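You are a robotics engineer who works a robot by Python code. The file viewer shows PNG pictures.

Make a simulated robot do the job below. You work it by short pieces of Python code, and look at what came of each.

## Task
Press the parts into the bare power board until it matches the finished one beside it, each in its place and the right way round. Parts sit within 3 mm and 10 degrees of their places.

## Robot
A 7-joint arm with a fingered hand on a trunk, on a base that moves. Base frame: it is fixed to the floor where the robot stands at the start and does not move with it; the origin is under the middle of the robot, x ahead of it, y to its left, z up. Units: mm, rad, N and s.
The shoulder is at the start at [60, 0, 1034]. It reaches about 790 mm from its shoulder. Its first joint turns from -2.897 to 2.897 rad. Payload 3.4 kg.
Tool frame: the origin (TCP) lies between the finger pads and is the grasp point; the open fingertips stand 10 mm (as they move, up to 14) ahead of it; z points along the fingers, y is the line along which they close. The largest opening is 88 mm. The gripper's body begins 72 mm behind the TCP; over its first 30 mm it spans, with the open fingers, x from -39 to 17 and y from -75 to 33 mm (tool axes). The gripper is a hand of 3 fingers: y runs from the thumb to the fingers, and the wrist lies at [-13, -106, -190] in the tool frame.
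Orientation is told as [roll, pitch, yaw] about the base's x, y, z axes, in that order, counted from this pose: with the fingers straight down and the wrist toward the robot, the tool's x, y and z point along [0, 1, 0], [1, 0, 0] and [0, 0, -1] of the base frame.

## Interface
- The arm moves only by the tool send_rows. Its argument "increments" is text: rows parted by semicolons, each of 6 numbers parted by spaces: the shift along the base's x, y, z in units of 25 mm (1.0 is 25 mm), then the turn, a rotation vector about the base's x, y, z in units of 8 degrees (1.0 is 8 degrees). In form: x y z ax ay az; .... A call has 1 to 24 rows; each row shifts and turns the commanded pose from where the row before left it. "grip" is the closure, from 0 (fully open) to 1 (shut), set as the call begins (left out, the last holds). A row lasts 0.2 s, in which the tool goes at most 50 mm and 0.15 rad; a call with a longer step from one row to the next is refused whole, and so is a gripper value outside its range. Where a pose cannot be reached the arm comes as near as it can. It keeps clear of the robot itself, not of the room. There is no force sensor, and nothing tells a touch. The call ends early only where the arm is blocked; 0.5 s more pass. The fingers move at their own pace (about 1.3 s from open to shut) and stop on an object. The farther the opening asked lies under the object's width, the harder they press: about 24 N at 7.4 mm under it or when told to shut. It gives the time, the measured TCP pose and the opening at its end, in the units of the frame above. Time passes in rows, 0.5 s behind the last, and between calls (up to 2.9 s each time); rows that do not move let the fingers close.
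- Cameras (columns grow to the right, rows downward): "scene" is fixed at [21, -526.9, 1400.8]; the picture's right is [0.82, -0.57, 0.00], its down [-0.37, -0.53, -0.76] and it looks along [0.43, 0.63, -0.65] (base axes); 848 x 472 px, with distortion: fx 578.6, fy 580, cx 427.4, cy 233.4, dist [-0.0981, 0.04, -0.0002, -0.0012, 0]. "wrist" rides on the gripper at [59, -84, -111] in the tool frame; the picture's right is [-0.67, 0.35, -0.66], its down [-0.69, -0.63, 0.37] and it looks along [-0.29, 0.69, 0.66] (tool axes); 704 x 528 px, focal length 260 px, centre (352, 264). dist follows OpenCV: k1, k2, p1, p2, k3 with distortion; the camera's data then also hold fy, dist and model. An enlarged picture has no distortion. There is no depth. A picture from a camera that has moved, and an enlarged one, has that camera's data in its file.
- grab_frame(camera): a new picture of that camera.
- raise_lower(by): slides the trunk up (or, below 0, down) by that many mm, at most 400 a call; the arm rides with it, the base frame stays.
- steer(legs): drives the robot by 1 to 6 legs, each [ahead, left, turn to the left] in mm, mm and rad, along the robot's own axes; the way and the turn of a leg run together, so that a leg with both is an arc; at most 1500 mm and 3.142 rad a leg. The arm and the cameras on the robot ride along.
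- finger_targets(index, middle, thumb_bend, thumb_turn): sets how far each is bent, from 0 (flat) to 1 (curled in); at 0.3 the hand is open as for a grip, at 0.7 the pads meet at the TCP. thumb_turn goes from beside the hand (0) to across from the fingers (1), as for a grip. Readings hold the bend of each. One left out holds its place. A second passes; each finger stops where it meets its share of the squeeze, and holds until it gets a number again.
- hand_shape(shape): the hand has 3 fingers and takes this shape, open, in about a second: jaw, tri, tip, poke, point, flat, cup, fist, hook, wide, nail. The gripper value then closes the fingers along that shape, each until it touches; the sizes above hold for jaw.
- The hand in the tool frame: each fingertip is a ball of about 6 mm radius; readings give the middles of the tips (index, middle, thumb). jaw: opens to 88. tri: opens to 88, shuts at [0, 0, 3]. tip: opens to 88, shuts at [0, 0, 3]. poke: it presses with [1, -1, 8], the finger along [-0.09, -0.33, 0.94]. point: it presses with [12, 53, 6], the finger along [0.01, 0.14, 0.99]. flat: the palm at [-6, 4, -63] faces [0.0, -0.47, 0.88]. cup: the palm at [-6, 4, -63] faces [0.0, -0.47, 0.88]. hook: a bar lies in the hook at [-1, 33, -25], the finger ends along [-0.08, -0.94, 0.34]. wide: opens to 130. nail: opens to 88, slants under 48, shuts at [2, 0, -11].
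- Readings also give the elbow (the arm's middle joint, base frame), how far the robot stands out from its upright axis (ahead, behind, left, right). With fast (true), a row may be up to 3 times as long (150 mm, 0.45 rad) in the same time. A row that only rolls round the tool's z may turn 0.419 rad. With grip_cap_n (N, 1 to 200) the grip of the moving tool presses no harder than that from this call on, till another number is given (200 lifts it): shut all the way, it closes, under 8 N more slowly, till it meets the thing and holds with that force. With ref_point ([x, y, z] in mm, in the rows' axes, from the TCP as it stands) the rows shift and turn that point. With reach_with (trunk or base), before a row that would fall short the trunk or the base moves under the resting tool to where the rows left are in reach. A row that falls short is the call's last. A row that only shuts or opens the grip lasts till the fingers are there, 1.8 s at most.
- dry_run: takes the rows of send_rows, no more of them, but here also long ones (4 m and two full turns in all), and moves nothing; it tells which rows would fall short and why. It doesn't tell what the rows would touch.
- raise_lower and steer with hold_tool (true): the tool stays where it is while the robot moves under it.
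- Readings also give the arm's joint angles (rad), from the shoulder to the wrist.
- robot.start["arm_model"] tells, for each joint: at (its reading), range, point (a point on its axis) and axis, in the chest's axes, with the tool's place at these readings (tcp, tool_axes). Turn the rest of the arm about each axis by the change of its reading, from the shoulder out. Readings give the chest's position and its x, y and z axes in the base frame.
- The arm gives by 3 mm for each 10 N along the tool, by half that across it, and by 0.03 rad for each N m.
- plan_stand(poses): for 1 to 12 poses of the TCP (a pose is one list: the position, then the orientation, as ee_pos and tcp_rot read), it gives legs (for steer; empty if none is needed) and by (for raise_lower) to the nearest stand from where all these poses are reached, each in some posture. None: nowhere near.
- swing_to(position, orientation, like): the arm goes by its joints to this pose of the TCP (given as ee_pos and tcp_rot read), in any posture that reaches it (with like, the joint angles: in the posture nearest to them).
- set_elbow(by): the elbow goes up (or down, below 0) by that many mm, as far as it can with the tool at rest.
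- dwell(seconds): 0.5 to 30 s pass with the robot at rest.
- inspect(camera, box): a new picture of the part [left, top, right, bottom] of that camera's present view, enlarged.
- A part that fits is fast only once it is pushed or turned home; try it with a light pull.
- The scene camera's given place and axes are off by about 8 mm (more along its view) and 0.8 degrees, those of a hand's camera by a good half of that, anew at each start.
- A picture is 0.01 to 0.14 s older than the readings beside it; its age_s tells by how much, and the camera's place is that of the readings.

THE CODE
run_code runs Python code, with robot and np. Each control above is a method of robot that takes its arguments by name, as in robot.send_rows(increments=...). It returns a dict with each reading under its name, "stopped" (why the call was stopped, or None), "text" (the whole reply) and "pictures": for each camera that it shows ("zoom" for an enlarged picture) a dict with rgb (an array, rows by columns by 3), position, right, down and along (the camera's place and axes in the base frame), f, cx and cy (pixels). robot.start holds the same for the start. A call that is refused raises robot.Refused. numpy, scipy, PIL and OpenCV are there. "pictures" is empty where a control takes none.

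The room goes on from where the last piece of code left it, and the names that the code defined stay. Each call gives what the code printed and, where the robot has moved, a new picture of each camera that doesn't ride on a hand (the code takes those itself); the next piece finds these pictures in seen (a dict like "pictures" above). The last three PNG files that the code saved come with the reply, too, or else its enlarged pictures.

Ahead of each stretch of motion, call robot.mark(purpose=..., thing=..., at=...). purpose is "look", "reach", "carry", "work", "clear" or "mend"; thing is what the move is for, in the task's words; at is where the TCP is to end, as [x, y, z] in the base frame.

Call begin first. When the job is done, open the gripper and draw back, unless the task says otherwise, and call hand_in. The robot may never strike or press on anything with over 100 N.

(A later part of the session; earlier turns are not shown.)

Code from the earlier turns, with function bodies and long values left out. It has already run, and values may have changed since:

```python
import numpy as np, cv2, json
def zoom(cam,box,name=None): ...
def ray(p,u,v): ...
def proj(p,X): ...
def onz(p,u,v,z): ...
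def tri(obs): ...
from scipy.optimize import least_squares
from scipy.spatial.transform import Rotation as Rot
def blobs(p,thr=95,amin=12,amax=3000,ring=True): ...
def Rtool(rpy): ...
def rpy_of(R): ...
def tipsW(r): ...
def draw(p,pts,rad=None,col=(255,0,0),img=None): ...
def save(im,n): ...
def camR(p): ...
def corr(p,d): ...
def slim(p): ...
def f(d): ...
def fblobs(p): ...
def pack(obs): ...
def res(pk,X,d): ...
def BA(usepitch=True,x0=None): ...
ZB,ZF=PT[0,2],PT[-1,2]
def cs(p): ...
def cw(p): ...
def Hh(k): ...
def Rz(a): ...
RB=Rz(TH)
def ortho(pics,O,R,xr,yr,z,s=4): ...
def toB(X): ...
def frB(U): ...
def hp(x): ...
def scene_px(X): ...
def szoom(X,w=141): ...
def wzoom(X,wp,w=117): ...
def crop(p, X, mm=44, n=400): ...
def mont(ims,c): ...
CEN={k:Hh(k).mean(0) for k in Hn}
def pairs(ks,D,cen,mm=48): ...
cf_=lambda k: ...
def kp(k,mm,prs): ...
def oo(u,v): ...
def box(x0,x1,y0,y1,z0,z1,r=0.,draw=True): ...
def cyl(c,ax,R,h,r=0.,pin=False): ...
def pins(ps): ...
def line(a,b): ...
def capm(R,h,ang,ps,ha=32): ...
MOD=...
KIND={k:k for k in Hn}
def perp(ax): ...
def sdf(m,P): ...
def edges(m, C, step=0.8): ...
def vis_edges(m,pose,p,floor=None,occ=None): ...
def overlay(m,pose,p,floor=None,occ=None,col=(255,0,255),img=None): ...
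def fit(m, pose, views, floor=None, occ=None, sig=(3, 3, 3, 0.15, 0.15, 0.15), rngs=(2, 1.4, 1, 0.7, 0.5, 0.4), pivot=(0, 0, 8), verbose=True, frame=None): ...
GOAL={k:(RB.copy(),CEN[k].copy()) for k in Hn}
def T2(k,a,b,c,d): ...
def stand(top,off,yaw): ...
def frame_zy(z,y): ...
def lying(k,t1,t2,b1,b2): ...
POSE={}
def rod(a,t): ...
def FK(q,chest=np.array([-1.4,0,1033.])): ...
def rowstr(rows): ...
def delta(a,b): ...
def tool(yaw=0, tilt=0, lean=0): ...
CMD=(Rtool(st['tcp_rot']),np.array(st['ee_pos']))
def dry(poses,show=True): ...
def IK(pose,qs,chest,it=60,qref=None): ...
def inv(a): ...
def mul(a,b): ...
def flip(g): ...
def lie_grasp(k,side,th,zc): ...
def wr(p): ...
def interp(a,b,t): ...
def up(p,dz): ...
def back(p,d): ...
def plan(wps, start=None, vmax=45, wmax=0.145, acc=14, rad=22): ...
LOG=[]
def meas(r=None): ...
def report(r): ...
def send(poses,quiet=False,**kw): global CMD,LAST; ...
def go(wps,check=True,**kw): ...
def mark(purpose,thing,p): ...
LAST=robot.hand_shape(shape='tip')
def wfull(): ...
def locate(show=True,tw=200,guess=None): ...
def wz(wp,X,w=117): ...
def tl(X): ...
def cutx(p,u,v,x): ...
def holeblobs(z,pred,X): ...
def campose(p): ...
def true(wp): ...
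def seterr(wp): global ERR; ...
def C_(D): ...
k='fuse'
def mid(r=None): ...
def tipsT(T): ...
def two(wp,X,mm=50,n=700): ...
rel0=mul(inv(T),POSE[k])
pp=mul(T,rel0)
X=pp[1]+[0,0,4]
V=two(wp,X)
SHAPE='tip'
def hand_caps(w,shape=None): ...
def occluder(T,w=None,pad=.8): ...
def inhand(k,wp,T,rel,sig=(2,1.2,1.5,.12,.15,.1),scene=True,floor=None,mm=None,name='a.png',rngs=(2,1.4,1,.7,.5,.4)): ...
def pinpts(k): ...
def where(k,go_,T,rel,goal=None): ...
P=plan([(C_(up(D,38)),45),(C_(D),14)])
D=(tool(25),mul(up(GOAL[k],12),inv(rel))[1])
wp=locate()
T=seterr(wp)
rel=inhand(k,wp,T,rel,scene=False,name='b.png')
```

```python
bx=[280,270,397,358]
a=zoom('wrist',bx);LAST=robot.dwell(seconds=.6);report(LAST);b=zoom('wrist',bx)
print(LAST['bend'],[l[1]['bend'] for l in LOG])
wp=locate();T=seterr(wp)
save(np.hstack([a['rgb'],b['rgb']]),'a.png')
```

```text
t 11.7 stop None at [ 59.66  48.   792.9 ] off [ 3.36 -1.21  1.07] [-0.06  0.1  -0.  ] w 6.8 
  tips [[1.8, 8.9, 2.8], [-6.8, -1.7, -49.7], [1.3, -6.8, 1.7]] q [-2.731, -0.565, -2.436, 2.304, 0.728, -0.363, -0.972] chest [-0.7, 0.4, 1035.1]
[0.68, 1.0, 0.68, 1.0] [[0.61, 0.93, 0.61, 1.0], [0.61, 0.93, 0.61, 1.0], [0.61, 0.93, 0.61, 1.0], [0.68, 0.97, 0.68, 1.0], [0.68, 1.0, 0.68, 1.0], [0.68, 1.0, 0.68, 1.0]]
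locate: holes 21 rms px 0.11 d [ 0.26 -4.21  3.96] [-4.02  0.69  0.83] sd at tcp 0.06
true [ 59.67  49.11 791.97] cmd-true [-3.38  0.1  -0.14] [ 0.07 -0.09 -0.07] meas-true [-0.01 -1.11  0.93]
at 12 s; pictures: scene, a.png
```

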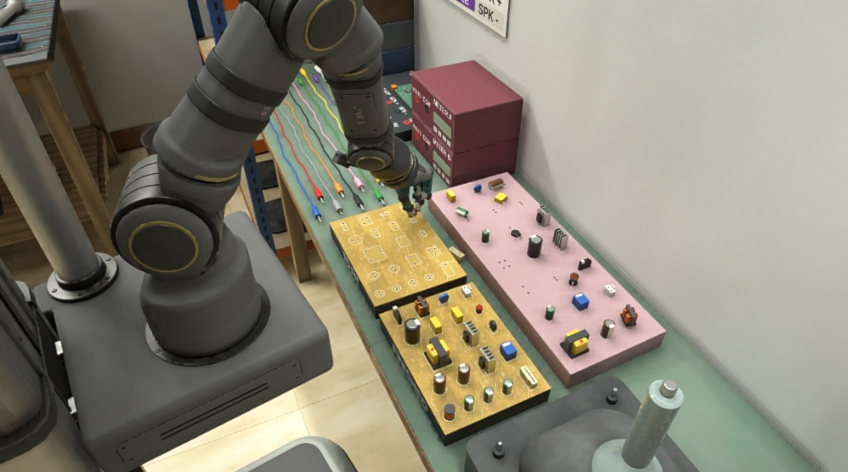

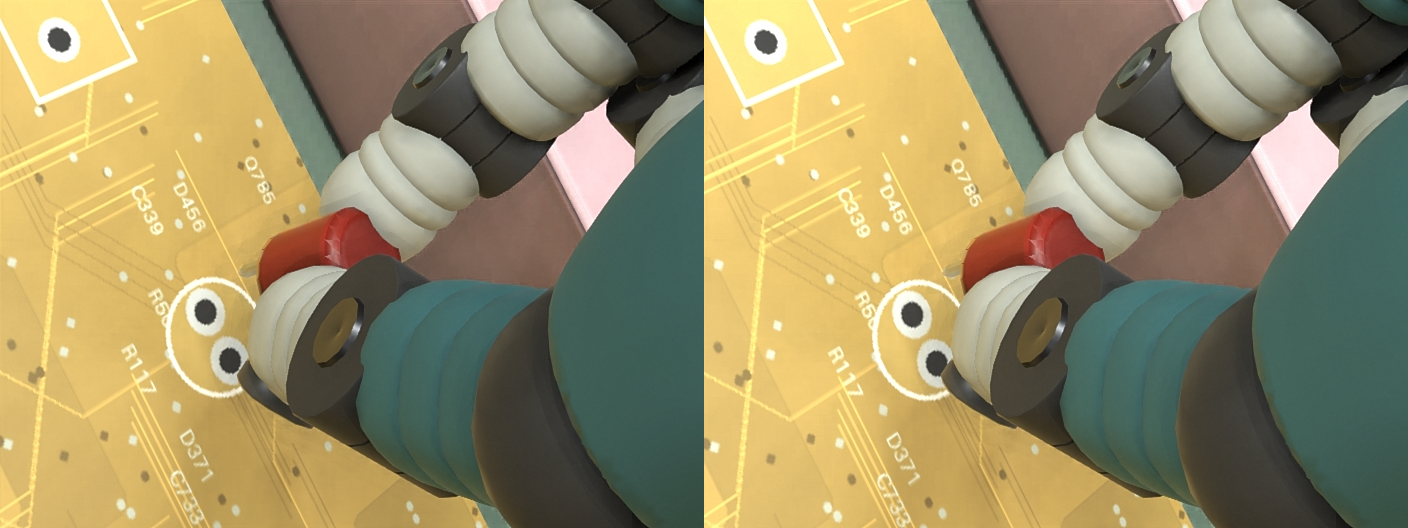

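```python
def coarse(m,pose,views,floor,occ,Fm,ext=(3.5,2.5,2.5)):
    g=np.stack(np.meshgrid(*[np.arange(-e,e+.01,.35) for e in ext],indexing='ij'),-1).reshape(-1,3);Dv=g@Fm.T;sc=np.zeros(len(g));nn=0
    for p in views:
        P,T,Wt=vis_edges(m,pose,p,floor,occ)
        if len(P)<3: continue
        X=P@pose[0].T+pose[1];uv=proj(p,X);d=proj(p,X+.1*T@pose[0].T)-uv;n=np.c_[-d[:,1],d[:,0]]/np.linalg.norm(d,axis=1)[:,None]
        s=p['f']/((X-p['position'])@p['along']).mean();I=cv2.GaussianBlur(np.sqrt(p['rgb'].astype(np.float32))*16,(0,0),s*.25)
        gx,gy=cv2.Sobel(I,cv2.CV_32F,1,0)/8*s,cv2.Sobel(I,cv2.CV_32F,0,1)/8*s
        c=X.mean(0);sh=proj(p,c+Dv)-proj(p,c);st_=max(len(P)//120,1)
        for i in range(0,len(P),st_):
            q=np.clip(np.round(uv[i]+sh).astype(int),0,I.shape[0]-1)
            v=np.linalg.norm(gx[q[:,1],q[:,0]]*n[i,0]+gy[q[:,1],q[:,0]]*n[i,1],axis=1);sc+=st_*Wt[i]*np.tanh(v/70);nn+=st_*Wt[i]
    sc=sc/max(nn,1)-.03*((g/np.array(ext))**2).sum(1);j=sc.argmax();print('  coarse',g[j],'score',sc[j].round(2));return pose[0],pose[1]+Dv[j]
def fit(m,pose,views,floor=None,occ=None,sig=(3,3,3,.15,.15,.15),rngs=(2,1.4,1,.7,.5,.4),pivot=(0,0,8),verbose=True,frame=None,kps=(),init=None):
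    R0_,t0=pose;pv=R0_@np.array(pivot,float)+t0;x=np.zeros(6);sig=np.array(sig,float);Fm=np.eye(3) if frame is None else frame
    def ps(x):
        dR=Rot.from_rotvec(Fm@x[3:]).as_matrix();return dR@R0_,dR@(t0-pv)+pv+Fm@x[:3]
    if init is not None:
        dR=init[0]@R0_.T;x[3:]=Fm.T@Rot.from_matrix(dR).as_rotvec();x[:3]=Fm.T@(init[1]-dR@(t0-pv)-pv)
    def KP(x):
        R,t=ps(x);o=[np.zeros(0)]
        for i,Pm,u,v in kps:
            p=views[i];X=R@np.array(Pm,float)+t;o.append((proj(p,X)[0]-[u,v])*((X-p['position'])@p['along'])/p['f'])
        return np.concatenate(o)
    G=[cv2.GaussianBlur(np.sqrt(p['rgb'].astype(np.float32))*16,(0,0),1.0) for p in views]
    if len(kps): x=least_squares(lambda x:np.r_[KP(x)/.2,x/sig],x).x
    for rg in rngs:
        M=[];R,t=ps(x)
        for p,g in zip(views,G):
            P,T,Wt=vis_edges(m,(R,t),p,floor,occ)
            if len(P)==0: continue
            X=P@R.T+t;uv=proj(p,X);d=proj(p,X+.1*T@R.T)-uv;ln=np.linalg.norm(d,axis=1);n=np.c_[-d[:,1],d[:,0]]/ln[:,None]
            sc=p['f']/((X-p['position'])@p['along']).mean()
            s=np.linspace(-rg-.15,rg+.15,61)*sc;Q=(uv[:,None]+n[:,None]*s[None,:,None]).astype(np.float32)
            tn=(d/ln[:,None]*sc*.25).astype(np.float32)[:,None]
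            I=sum(cv2.remap(g,(Q+k*tn)[...,0],(Q+k*tn)[...,1],cv2.INTER_LINEAR,borderMode=cv2.BORDER_REPLICATE) for k in(-1,0,1))/3
            gr=np.linalg.norm(np.gradient(I,axis=1),axis=2)/(s[1]-s[0])*sc/9
            lm=np.zeros_like(gr,bool);lm[:,1:-1]=(gr[:,1:-1]>=gr[:,2:])&(gr[:,1:-1]>=gr[:,:-2])
            scr=np.sqrt(gr)*lm*np.exp(-.5*(s/(rg*sc))**2);j=scr.argmax(1);gm=gr[np.arange(len(j)),j]
            ok=(scr.max(1)>0)&(gm>2)&(ln>.02*sc)
            M.append((p,P[ok],n[ok],(uv+n*s[j][:,None])[ok],(Wt*np.clip(gm/12,0,1))[ok],sc))
        def F(x):
            R,t=ps(x)
            return np.concatenate([((proj(p,P@R.T+t)-q)*n).sum(1)/sc for p,P,n,q,w,sc in M]+[KP(x)])
        w0=np.concatenate([q[4] for q in M]+[np.zeros(0)]);ne=len(w0)
        for it in range(5):
            e=F(x);J=np.stack([(F(x+h)-e)/h.sum() for h in np.diag([.01]*3+[.001]*3)],1)
            w=np.r_[w0/(1+(e[:ne]/(rg*.35))**2)/.25**2/2,np.full(len(e)-ne,1/.13**2)]
            A=J.T@(J*w[:,None])+np.diag(1/sig**2);x=x-np.linalg.solve(A,J.T@(w*e)+x/sig**2)
    e=F(x);sd=np.sqrt(np.diag(np.linalg.inv(A)))
    if verbose: print('  fit shift',x[:3],'turn',np.degrees(x[3:]),'med',round(np.median(np.abs(e)),2),'n',len(e),'sd',sd[:3],np.degrees(sd[3:]),'kp',KP(x))
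    return ps(x)
def topof(m): return max(s['hi'][2] if s['t']=='box' else (s['c'][2]+(s['h'] if s['ax'][2]>.5 else s['R'])) for s in m if s['t']!='line')
def inhand(k,wp,T,rel,sig=(2,1.5,1.5,.12,.15,.15),scene=True,floor=None,mm=None,name='a.png',rngs=(1,.7,.5,.4,.3),kps=(),reuse=False,ext=(3.5,2.5,2.1),holes=None):
    global VV
    m=MOD[KIND[k]];pp=mul(T,rel);top=topof(m)
    X=pp[1]+pp[0][:,2]*(top-9)/2;mm=mm or max(top+24,40)
    if not reuse: VV=[crop(wz(wp,X,int(max(117,mm*3.1))),X,mm,720),crop(szoom(X),X,mm,720)]
    V=VV;oc=occluder(T);U=V if scene else V[:1]
    pv=inv(rel)[0]@np.array([0,0,3.])+inv(rel)[1]
    init=coarse(m,pp,U,floor,oc,T[0],ext) if (ext and not len(kps)) else None
    ps=fit(m,pp,U,floor=floor,occ=oc,sig=sig,frame=T[0],pivot=pv,rngs=rngs,kps=kps,init=init)
    ims=[]
    for c in V:
        im=overlay(m,ps,c,floor,oc)
        for u,v in proj(c,pinpts(k)@ps[0].T+ps[1]): cv2.circle(im,(int(u),int(v)),3,(0,90,255),1,cv2.LINE_AA)
        ims.append(im)
    save(np.hstack(ims),name)
    return mul(inv(T),ps)
rel=inhand(k,wp,T,rel0);where(k,k,T,rel)
```

```text
coarse [ 2.1   1.35 -1.05] score 0.78
  fit shift [ 2.18  1.42 -0.95] turn [1.3  2.51 1.06] med 0.04 n 44 sd [0.22 0.35 0.28] [3.93 2.75 8.45] kp []
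  part from goal: shift [ 1.76  2.21 12.35] turn [ 1.79  2.43 -1.37] pin tips off [[1.58, 2.4, 12.45], [1.44, 2.4, 12.28]]
at 12 s; pictures: a.png
```

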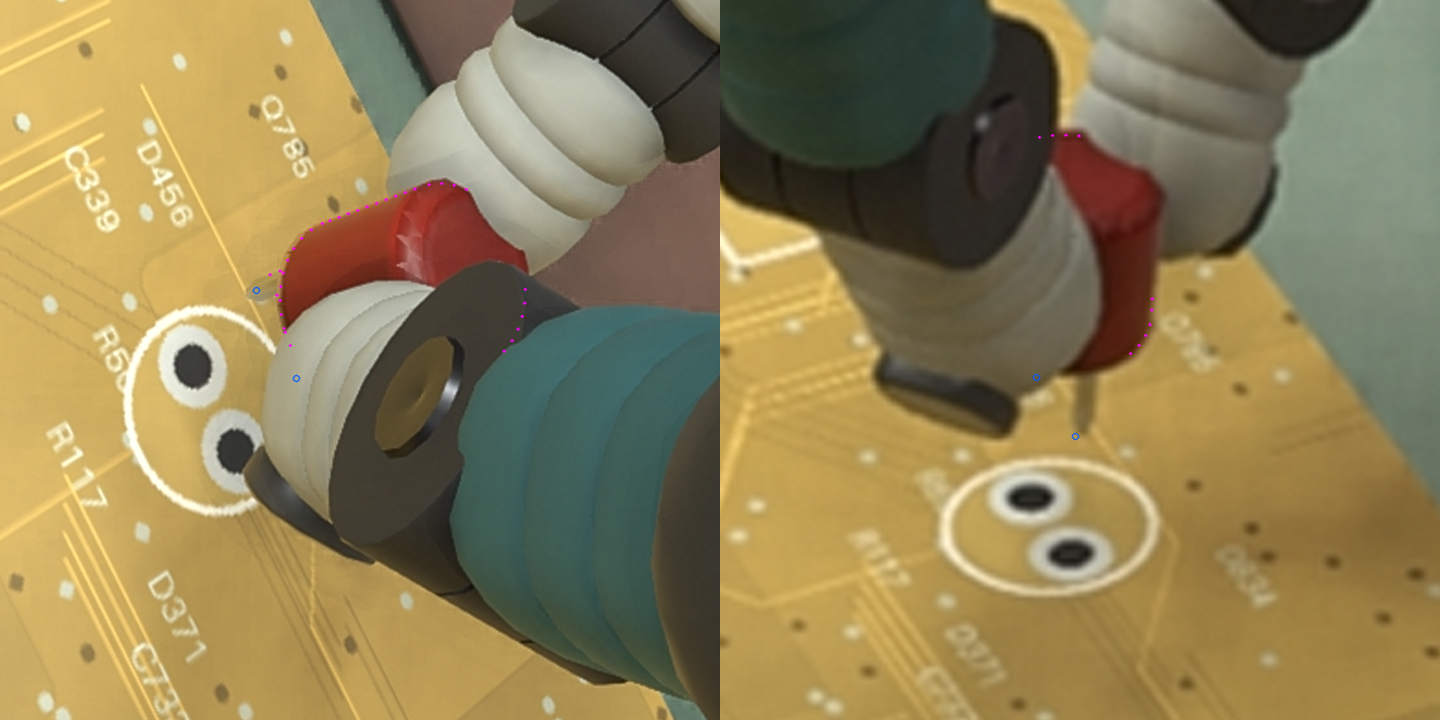

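```python
rel=inhand(k,wp,T,rel,reuse=True,kps=[(0,(0,2.75,-6),246,295),(1,(0,-2.75,-6),363,436)],sig=(2,2,2,.1,.1,.25));where(k,k,T,rel)
```

```text
fit shift [-0.22  0.88  0.25] turn [  0.21   1.29 -12.2 ] med 0.03 n 48 sd [0.12 0.24 0.15] [0.98 0.93 2.52] kp [ 0.03  0.01 -0.03 -0.01]
  part from goal: shift [ 1.81  2.26 12.19] turn [ 2.61  3.38 10.84] pin tips off [[0.92, 2.45, 12.34], [1.94, 2.55, 12.06]]
at 12 s; pictures: a.png
```

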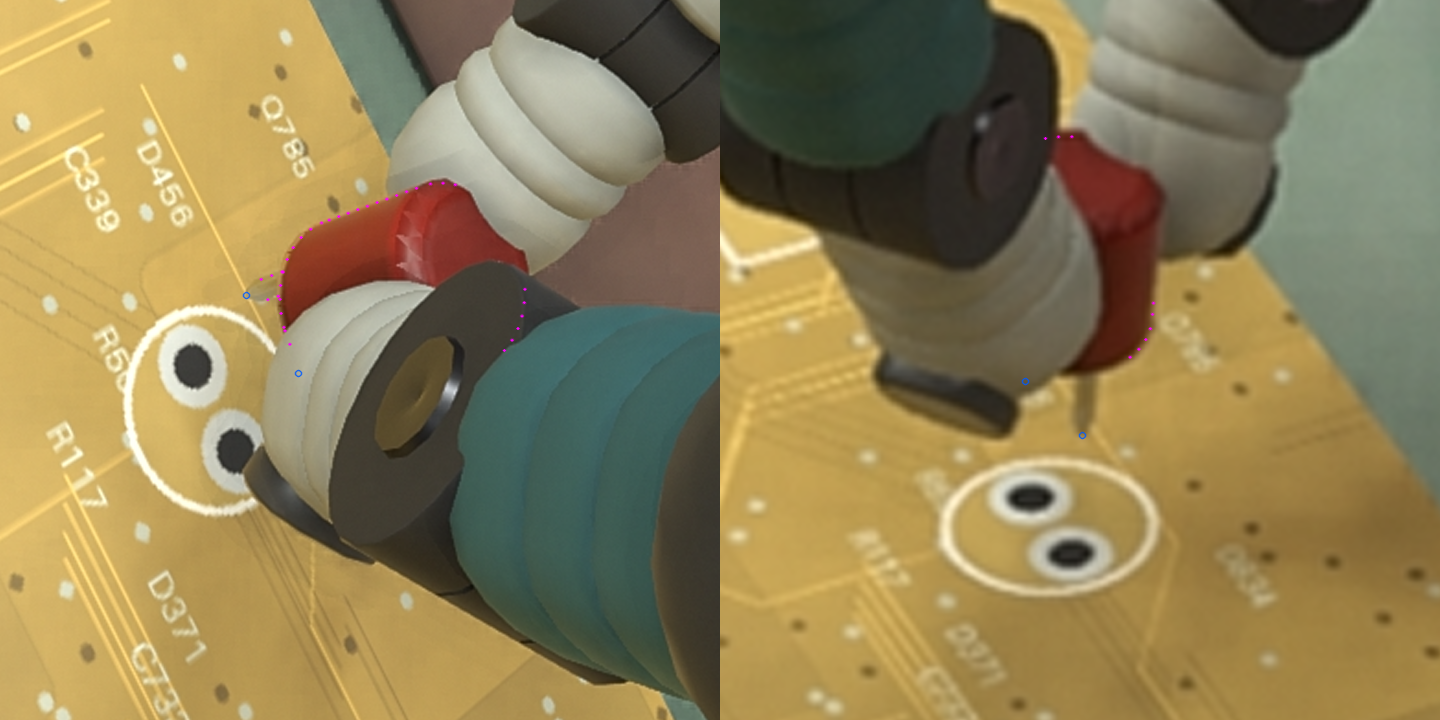

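```python
def at(go_,h,rel,goal=None): return C_(mul(up(goal or GOAL[go_],h),inv(rel)))
r=go([(at(k,7.6,rel),5)])
wp=locate();T=seterr(wp)
rel=inhand(k,wp,T,rel,sig=(1,1,1,.03,.03,.04),ext=(2.1,1.4,1.4));where(k,k,T,rel)
```

```text
t 14.9 stop None at [ 54.13  46.43 786.9 ] off [ 0.86 -0.93 -0.51] [ 0.12 -0.16  0.18] w 7.9 
  tips [[1.1, 9.0, 2.7], [-6.8, -1.7, -49.7], [3.3, -7.6, 2.4]] q [-2.522, -0.829, -2.115, 2.335, 0.913, -0.827, -1.176] chest [-0.6, 0.3, 1034.8]
locate: holes 21 rms px 0.11 d [ 0.88 -4.75  4.89] [-3.14  0.11 -0.19] sd at tcp 0.05
true [ 54.88  47.37 787.46] cmd-true [-1.6  -0.   -0.05] [-0.06  0.13 -0.17] meas-true [-0.75 -0.94 -0.56]
  coarse [-0.35  0.7  -0.35] score 0.74
  fit shift [-0.23  0.57 -0.46] turn [-0.7  -0.53 -0.38] med 0.08 n 62 sd [0.12 0.2  0.14] [1.2  1.13 2.17] kp []
  part from goal: shift [-1.1   0.03  8.01] turn [-0.23 -1.01  0.51] pin tips off [[-1.02, 0.01, 7.99], [-0.97, 0.01, 8.02]]
at 15 s; pictures: scene, a.png
```

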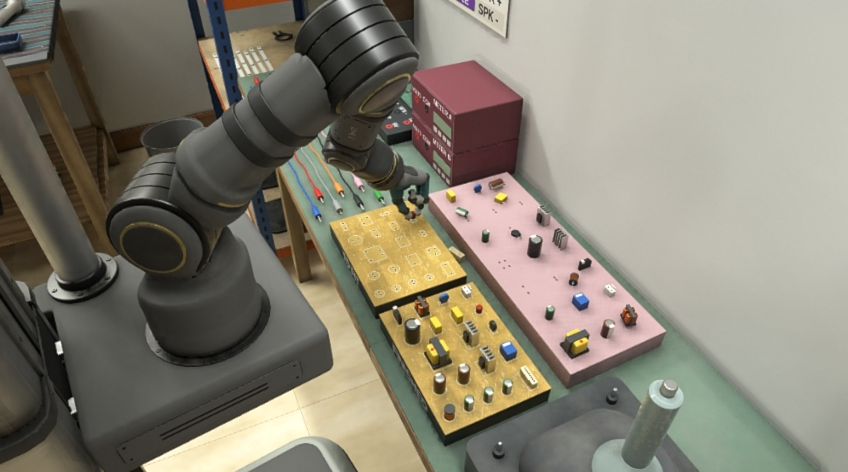

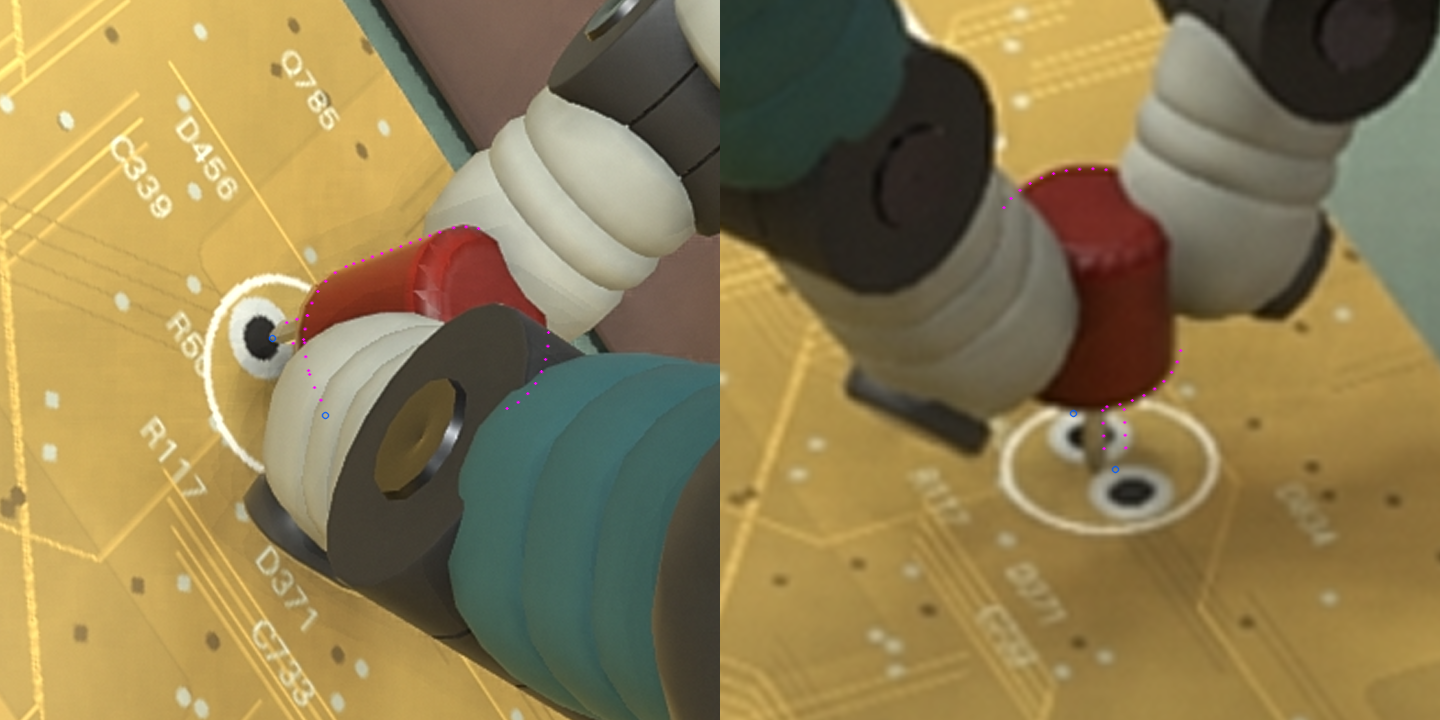

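```python
X=CEN[k]+[0,0,4];V2=[crop(wz(wp,X),X,18,720),crop(szoom(X),X,18,720)]
def enh(im): 
    return np.clip(255*(im/255.)**.7,0,255).astype(np.uint8)
save(np.hstack([enh(c['rgb']) for c in V2]),'b.png')
c=zoom('wrist',bx);save(np.hstack([b['rgb'],c['rgb']]),'c.png');print(LAST['text'])
```

```text
clock: 14.9
ee_pos: [435.3, 121.9, 786.9]
tcp_rot: [-0.062, -0.043, 0.102]
gripper_width: 7.9
shape: tip
bend: [0.67, 1.0, 0.68, 1.0]
fingertips: [[1.1, 9.0, 2.7], [-6.8, -1.7, -49.7], [3.3, -7.6, 2.4]]
joint angles: [-2.522, -0.829, -2.115, 2.335, 0.913, -0.827, -1.176]
elbow: [243.6, -94.9, 1198.1]
joints allow a turn about the tool's z of: [1.745, -3.491]
trunk travel left (down, up): [-507.0, 83.0]
robot x, y, heading: [1.4, -0.3, -0.003]
stands out: [469.0, 245.0, 237.0, 237.0]
chest position: [-0.6, 0.3, 1034.8]
chest axes: [[1.0, 0.0, 0.0002], [0.0, 1.0, -0.0005], [-0.0002, 0.0005, 1.0]]
at 15 s; pictures: b.png, c.png
```

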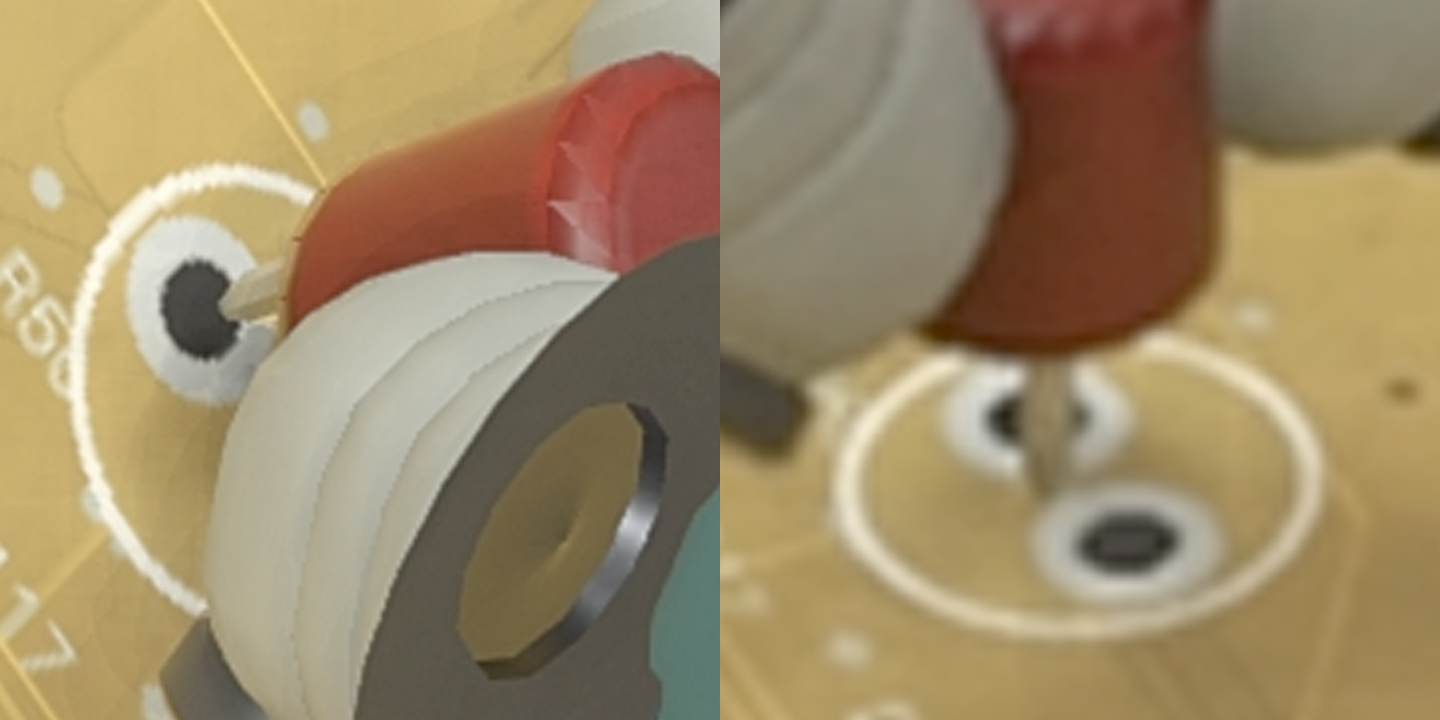

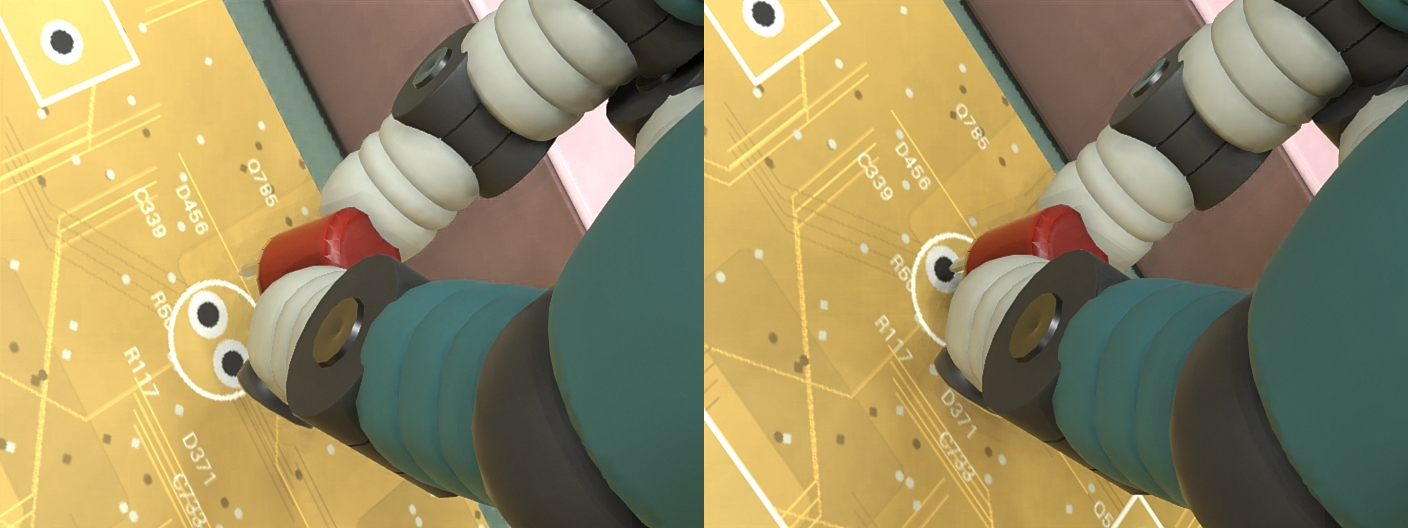

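```python
def conv(i,c,u,v):
    p=VV[i];o,d=ray(c,u,v);return proj(p,o+d*100)[0]
kps=[(0,(0,2.75,-6),*conv(0,V2[0],219,305)),(1,(0,-2.75,-6),*conv(1,V2[1],322,497))]
rel=inhand(k,wp,T,rel,reuse=True,kps=kps,sig=(1,1,1,.03,.03,.25),name='b.png');d=where(k,k,T,rel)
```

```text
fit shift [ 0.51 -0.82 -0.09] turn [1.64 1.1  9.86] med 0.07 n 63 sd [0.14 0.19 0.12] [0.95 0.79 2.27] kp [0.01 0.01 0.07 0.03]
  part from goal: shift [-1.6   0.23  8.06] turn [ 0.9   0.37 -9.39] pin tips off [[-1.18, 0.29, 8.11], [-2.08, 0.36, 8.02]]
at 15 s; pictures: b.png
```

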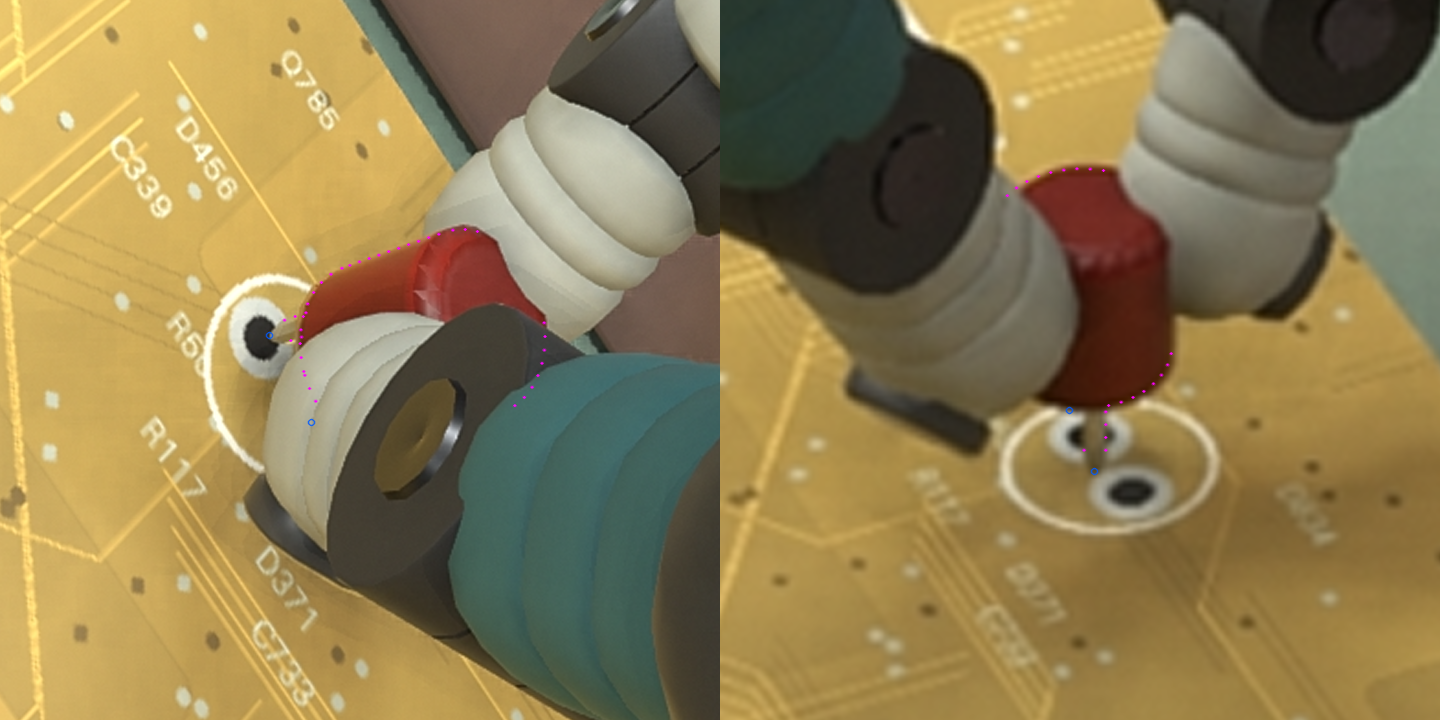

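```python
gl_=(GOAL[k][0]@Rz(np.radians(-4)),GOAL[k][1])
mark('work','red fuse',at(k,0,rel,gl_))
r=send([at(k,7.5,rel,gl_),at(k,6.8,rel,gl_),at(k,5.5,rel,gl_),at(k,3.8,rel,gl_)])
wp=locate();T=true(wp);print('cmd-true',(CMD[1]-T[1])@RB)
rel=inhand(k,wp,T,rel,sig=(1,1,1,.05,.05,.1),ext=(2.1,1.4,2.1),floor=ZB);where(k,k,T,rel)
```

```text
t 16.2 stop None at [ 54.74  45.11 783.1 ] off [-0.39 -2.11 -0.09] [ 0.09 -0.06  0.07] w 1.1 
  tips [[2.0, 7.3, 4.3], [-7.0, -2.8, -40.1], [0.3, -4.9, 2.4]] q [-2.489, -0.855, -2.115, 2.337, 0.855, -0.789, -1.253] chest [-1.6, 0.6, 1032.8]
locate: holes 23 rms px 0.12 d [ 1.87 -4.58  3.8 ] [-3.93  0.76 -1.32] sd at tcp 0.04
cmd-true [-1.06  0.42  0.67]
  coarse [ 1.75 -1.05  1.75] score 0.6
  fit shift [ 1.83 -1.1   1.43] turn [ 0.    0.49 -3.06] med 0.06 n 25 sd [0.34 0.58 0.81] [2.62 2.39 5.49] kp []
  part from goal: shift [-2.33  0.85  1.48] turn [ 0.17  0.46 -1.05] pin tips off [[-2.33, 0.87, 1.49], [-2.43, 0.87, 1.47]]
at 17 s; pictures: scene, a.png
```

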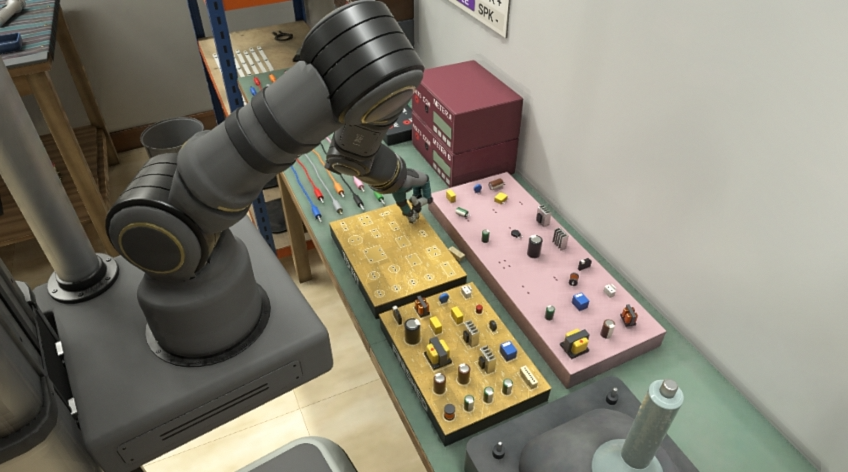

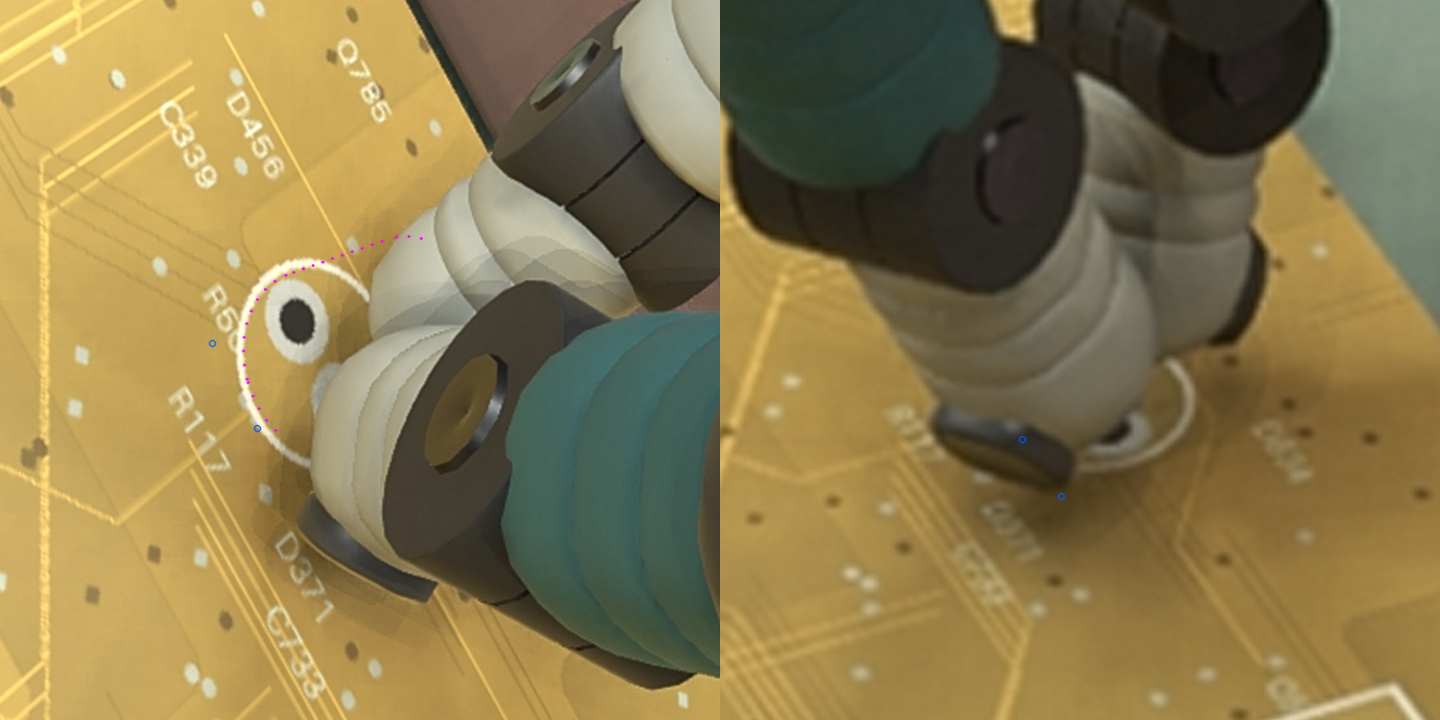

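```python
save(wp['rgb'],'a.png')
z=cs(zoom('scene',[290,130,560,320]));save(z['rgb'],'b.png')
z2=cs(zoom('scene',[380,260,700,460]));save(z2['rgb'],'c.png')
```

```text
at 17 s; pictures: a.png, b.png, c.png
```

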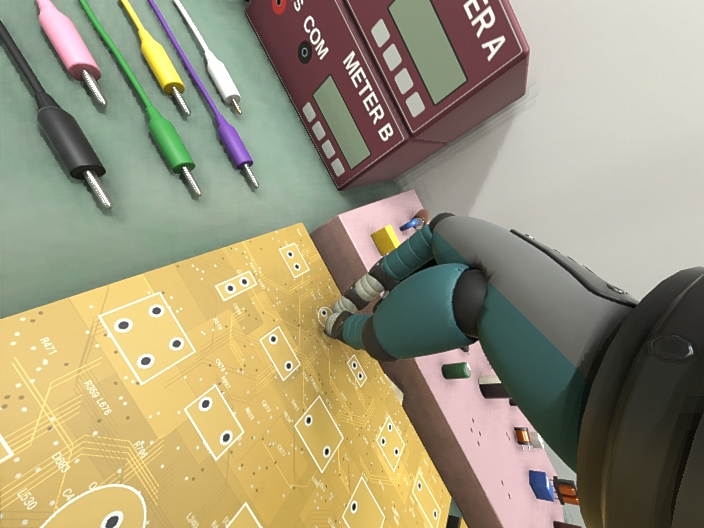

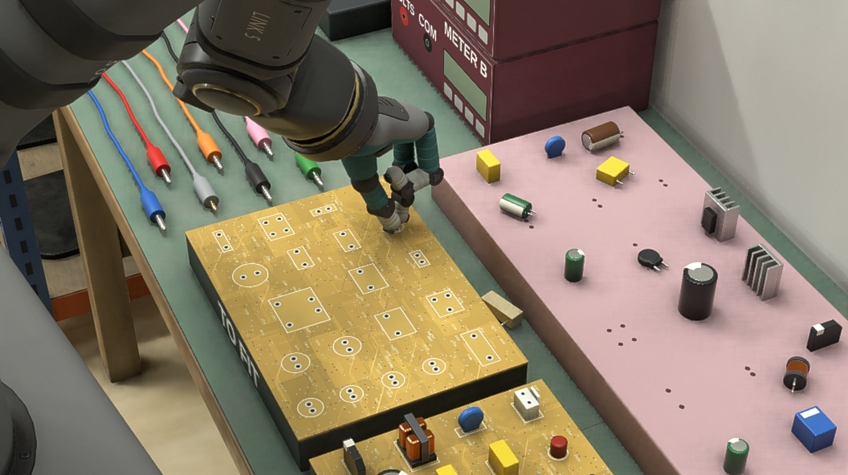

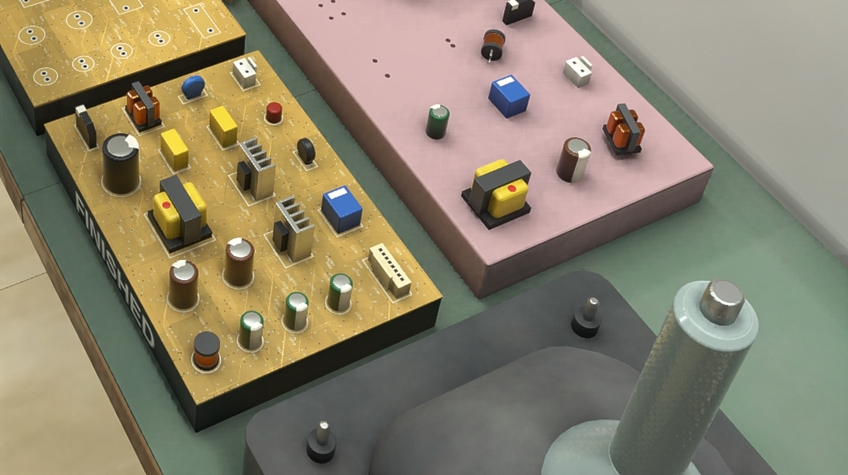

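```python
def redblobs(im):
    f=im.astype(float);m=(f[...,0]>f[...,1]*2.0)&(f[...,0]>f[...,2]*2.0)&(f[...,0]>90)&(f[...,1]<f[...,2]*1.45)
    n,lab,s,c=cv2.connectedComponentsWithStats(m.astype(np.uint8));return [(c[i].round().tolist(),int(s[i,4])) for i in range(1,n) if s[i,4]>8]
tiles=[]
for y in range(0,472,118):
    for x in range(0,848,212):
        z=zoom('scene',[x,y,x+212,y+118]);tiles.append(z['rgb']);rb=redblobs(z['rgb'])
        if rb: print('scene',x,y,rb[:12])
save(cv2.resize(mont(tiles,4),None,fx=.55,fy=.55,interpolation=cv2.INTER_AREA),'a.png')
tiles=[]
for y in range(0,528,176):
    for x in(0,235,469):
        z=zoom('wrist',[x,y,x+235,y+176]);tiles.append(z['rgb']);rb=redblobs(z['rgb'])
        if rb: print('wrist',x,y,rb[:12])
save(cv2.resize(mont(tiles,3),None,fx=.8,fy=.8,interpolation=cv2.INTER_AREA),'b.png')
print(LAST['text'])
```

```text
scene 212 0 [([541.0, 19.0], 50), ([192.0, 331.0], 577), ([814.0, 400.0], 333)]
scene 212 118 [([780.0, 24.0], 271), ([719.0, 43.0], 40), ([820.0, 78.0], 306), ([406.0, 264.0], 1689)]
scene 424 236 [([217.0, 281.0], 307), ([625.0, 419.0], 72), ([32.0, 448.0], 81)]
wrist 235 0 [([132.0, 21.0], 1303)]
clock: 16.2
ee_pos: [435.7, 120.5, 783.1]
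tcp_rot: [-0.079, -0.042, 0.195]
gripper_width: 1.1
shape: tip
bend: [0.68, 0.93, 0.71, 1.0]
fingertips: [[2.0, 7.3, 4.3], [-7.0, -2.8, -40.1], [0.3, -4.9, 2.4]]
joint angles: [-2.489, -0.855, -2.115, 2.337, 0.855, -0.789, -1.253]
elbow: [245.0, -103.6, 1188.9]
joints allow a turn about the tool's z of: [1.745, -3.316]
trunk travel left (down, up): [-507.0, 83.0]
robot x, y, heading: [1.4, -0.3, -0.003]
stands out: [472.0, 245.0, 237.0, 237.0]
chest position: [-1.6, 0.6, 1032.8]
chest axes: [[1.0, 0.0, 0.0002], [0.0, 1.0, -0.0005], [-0.0002, 0.0005, 1.0]]
at 17 s; pictures: a.png, b.png
```

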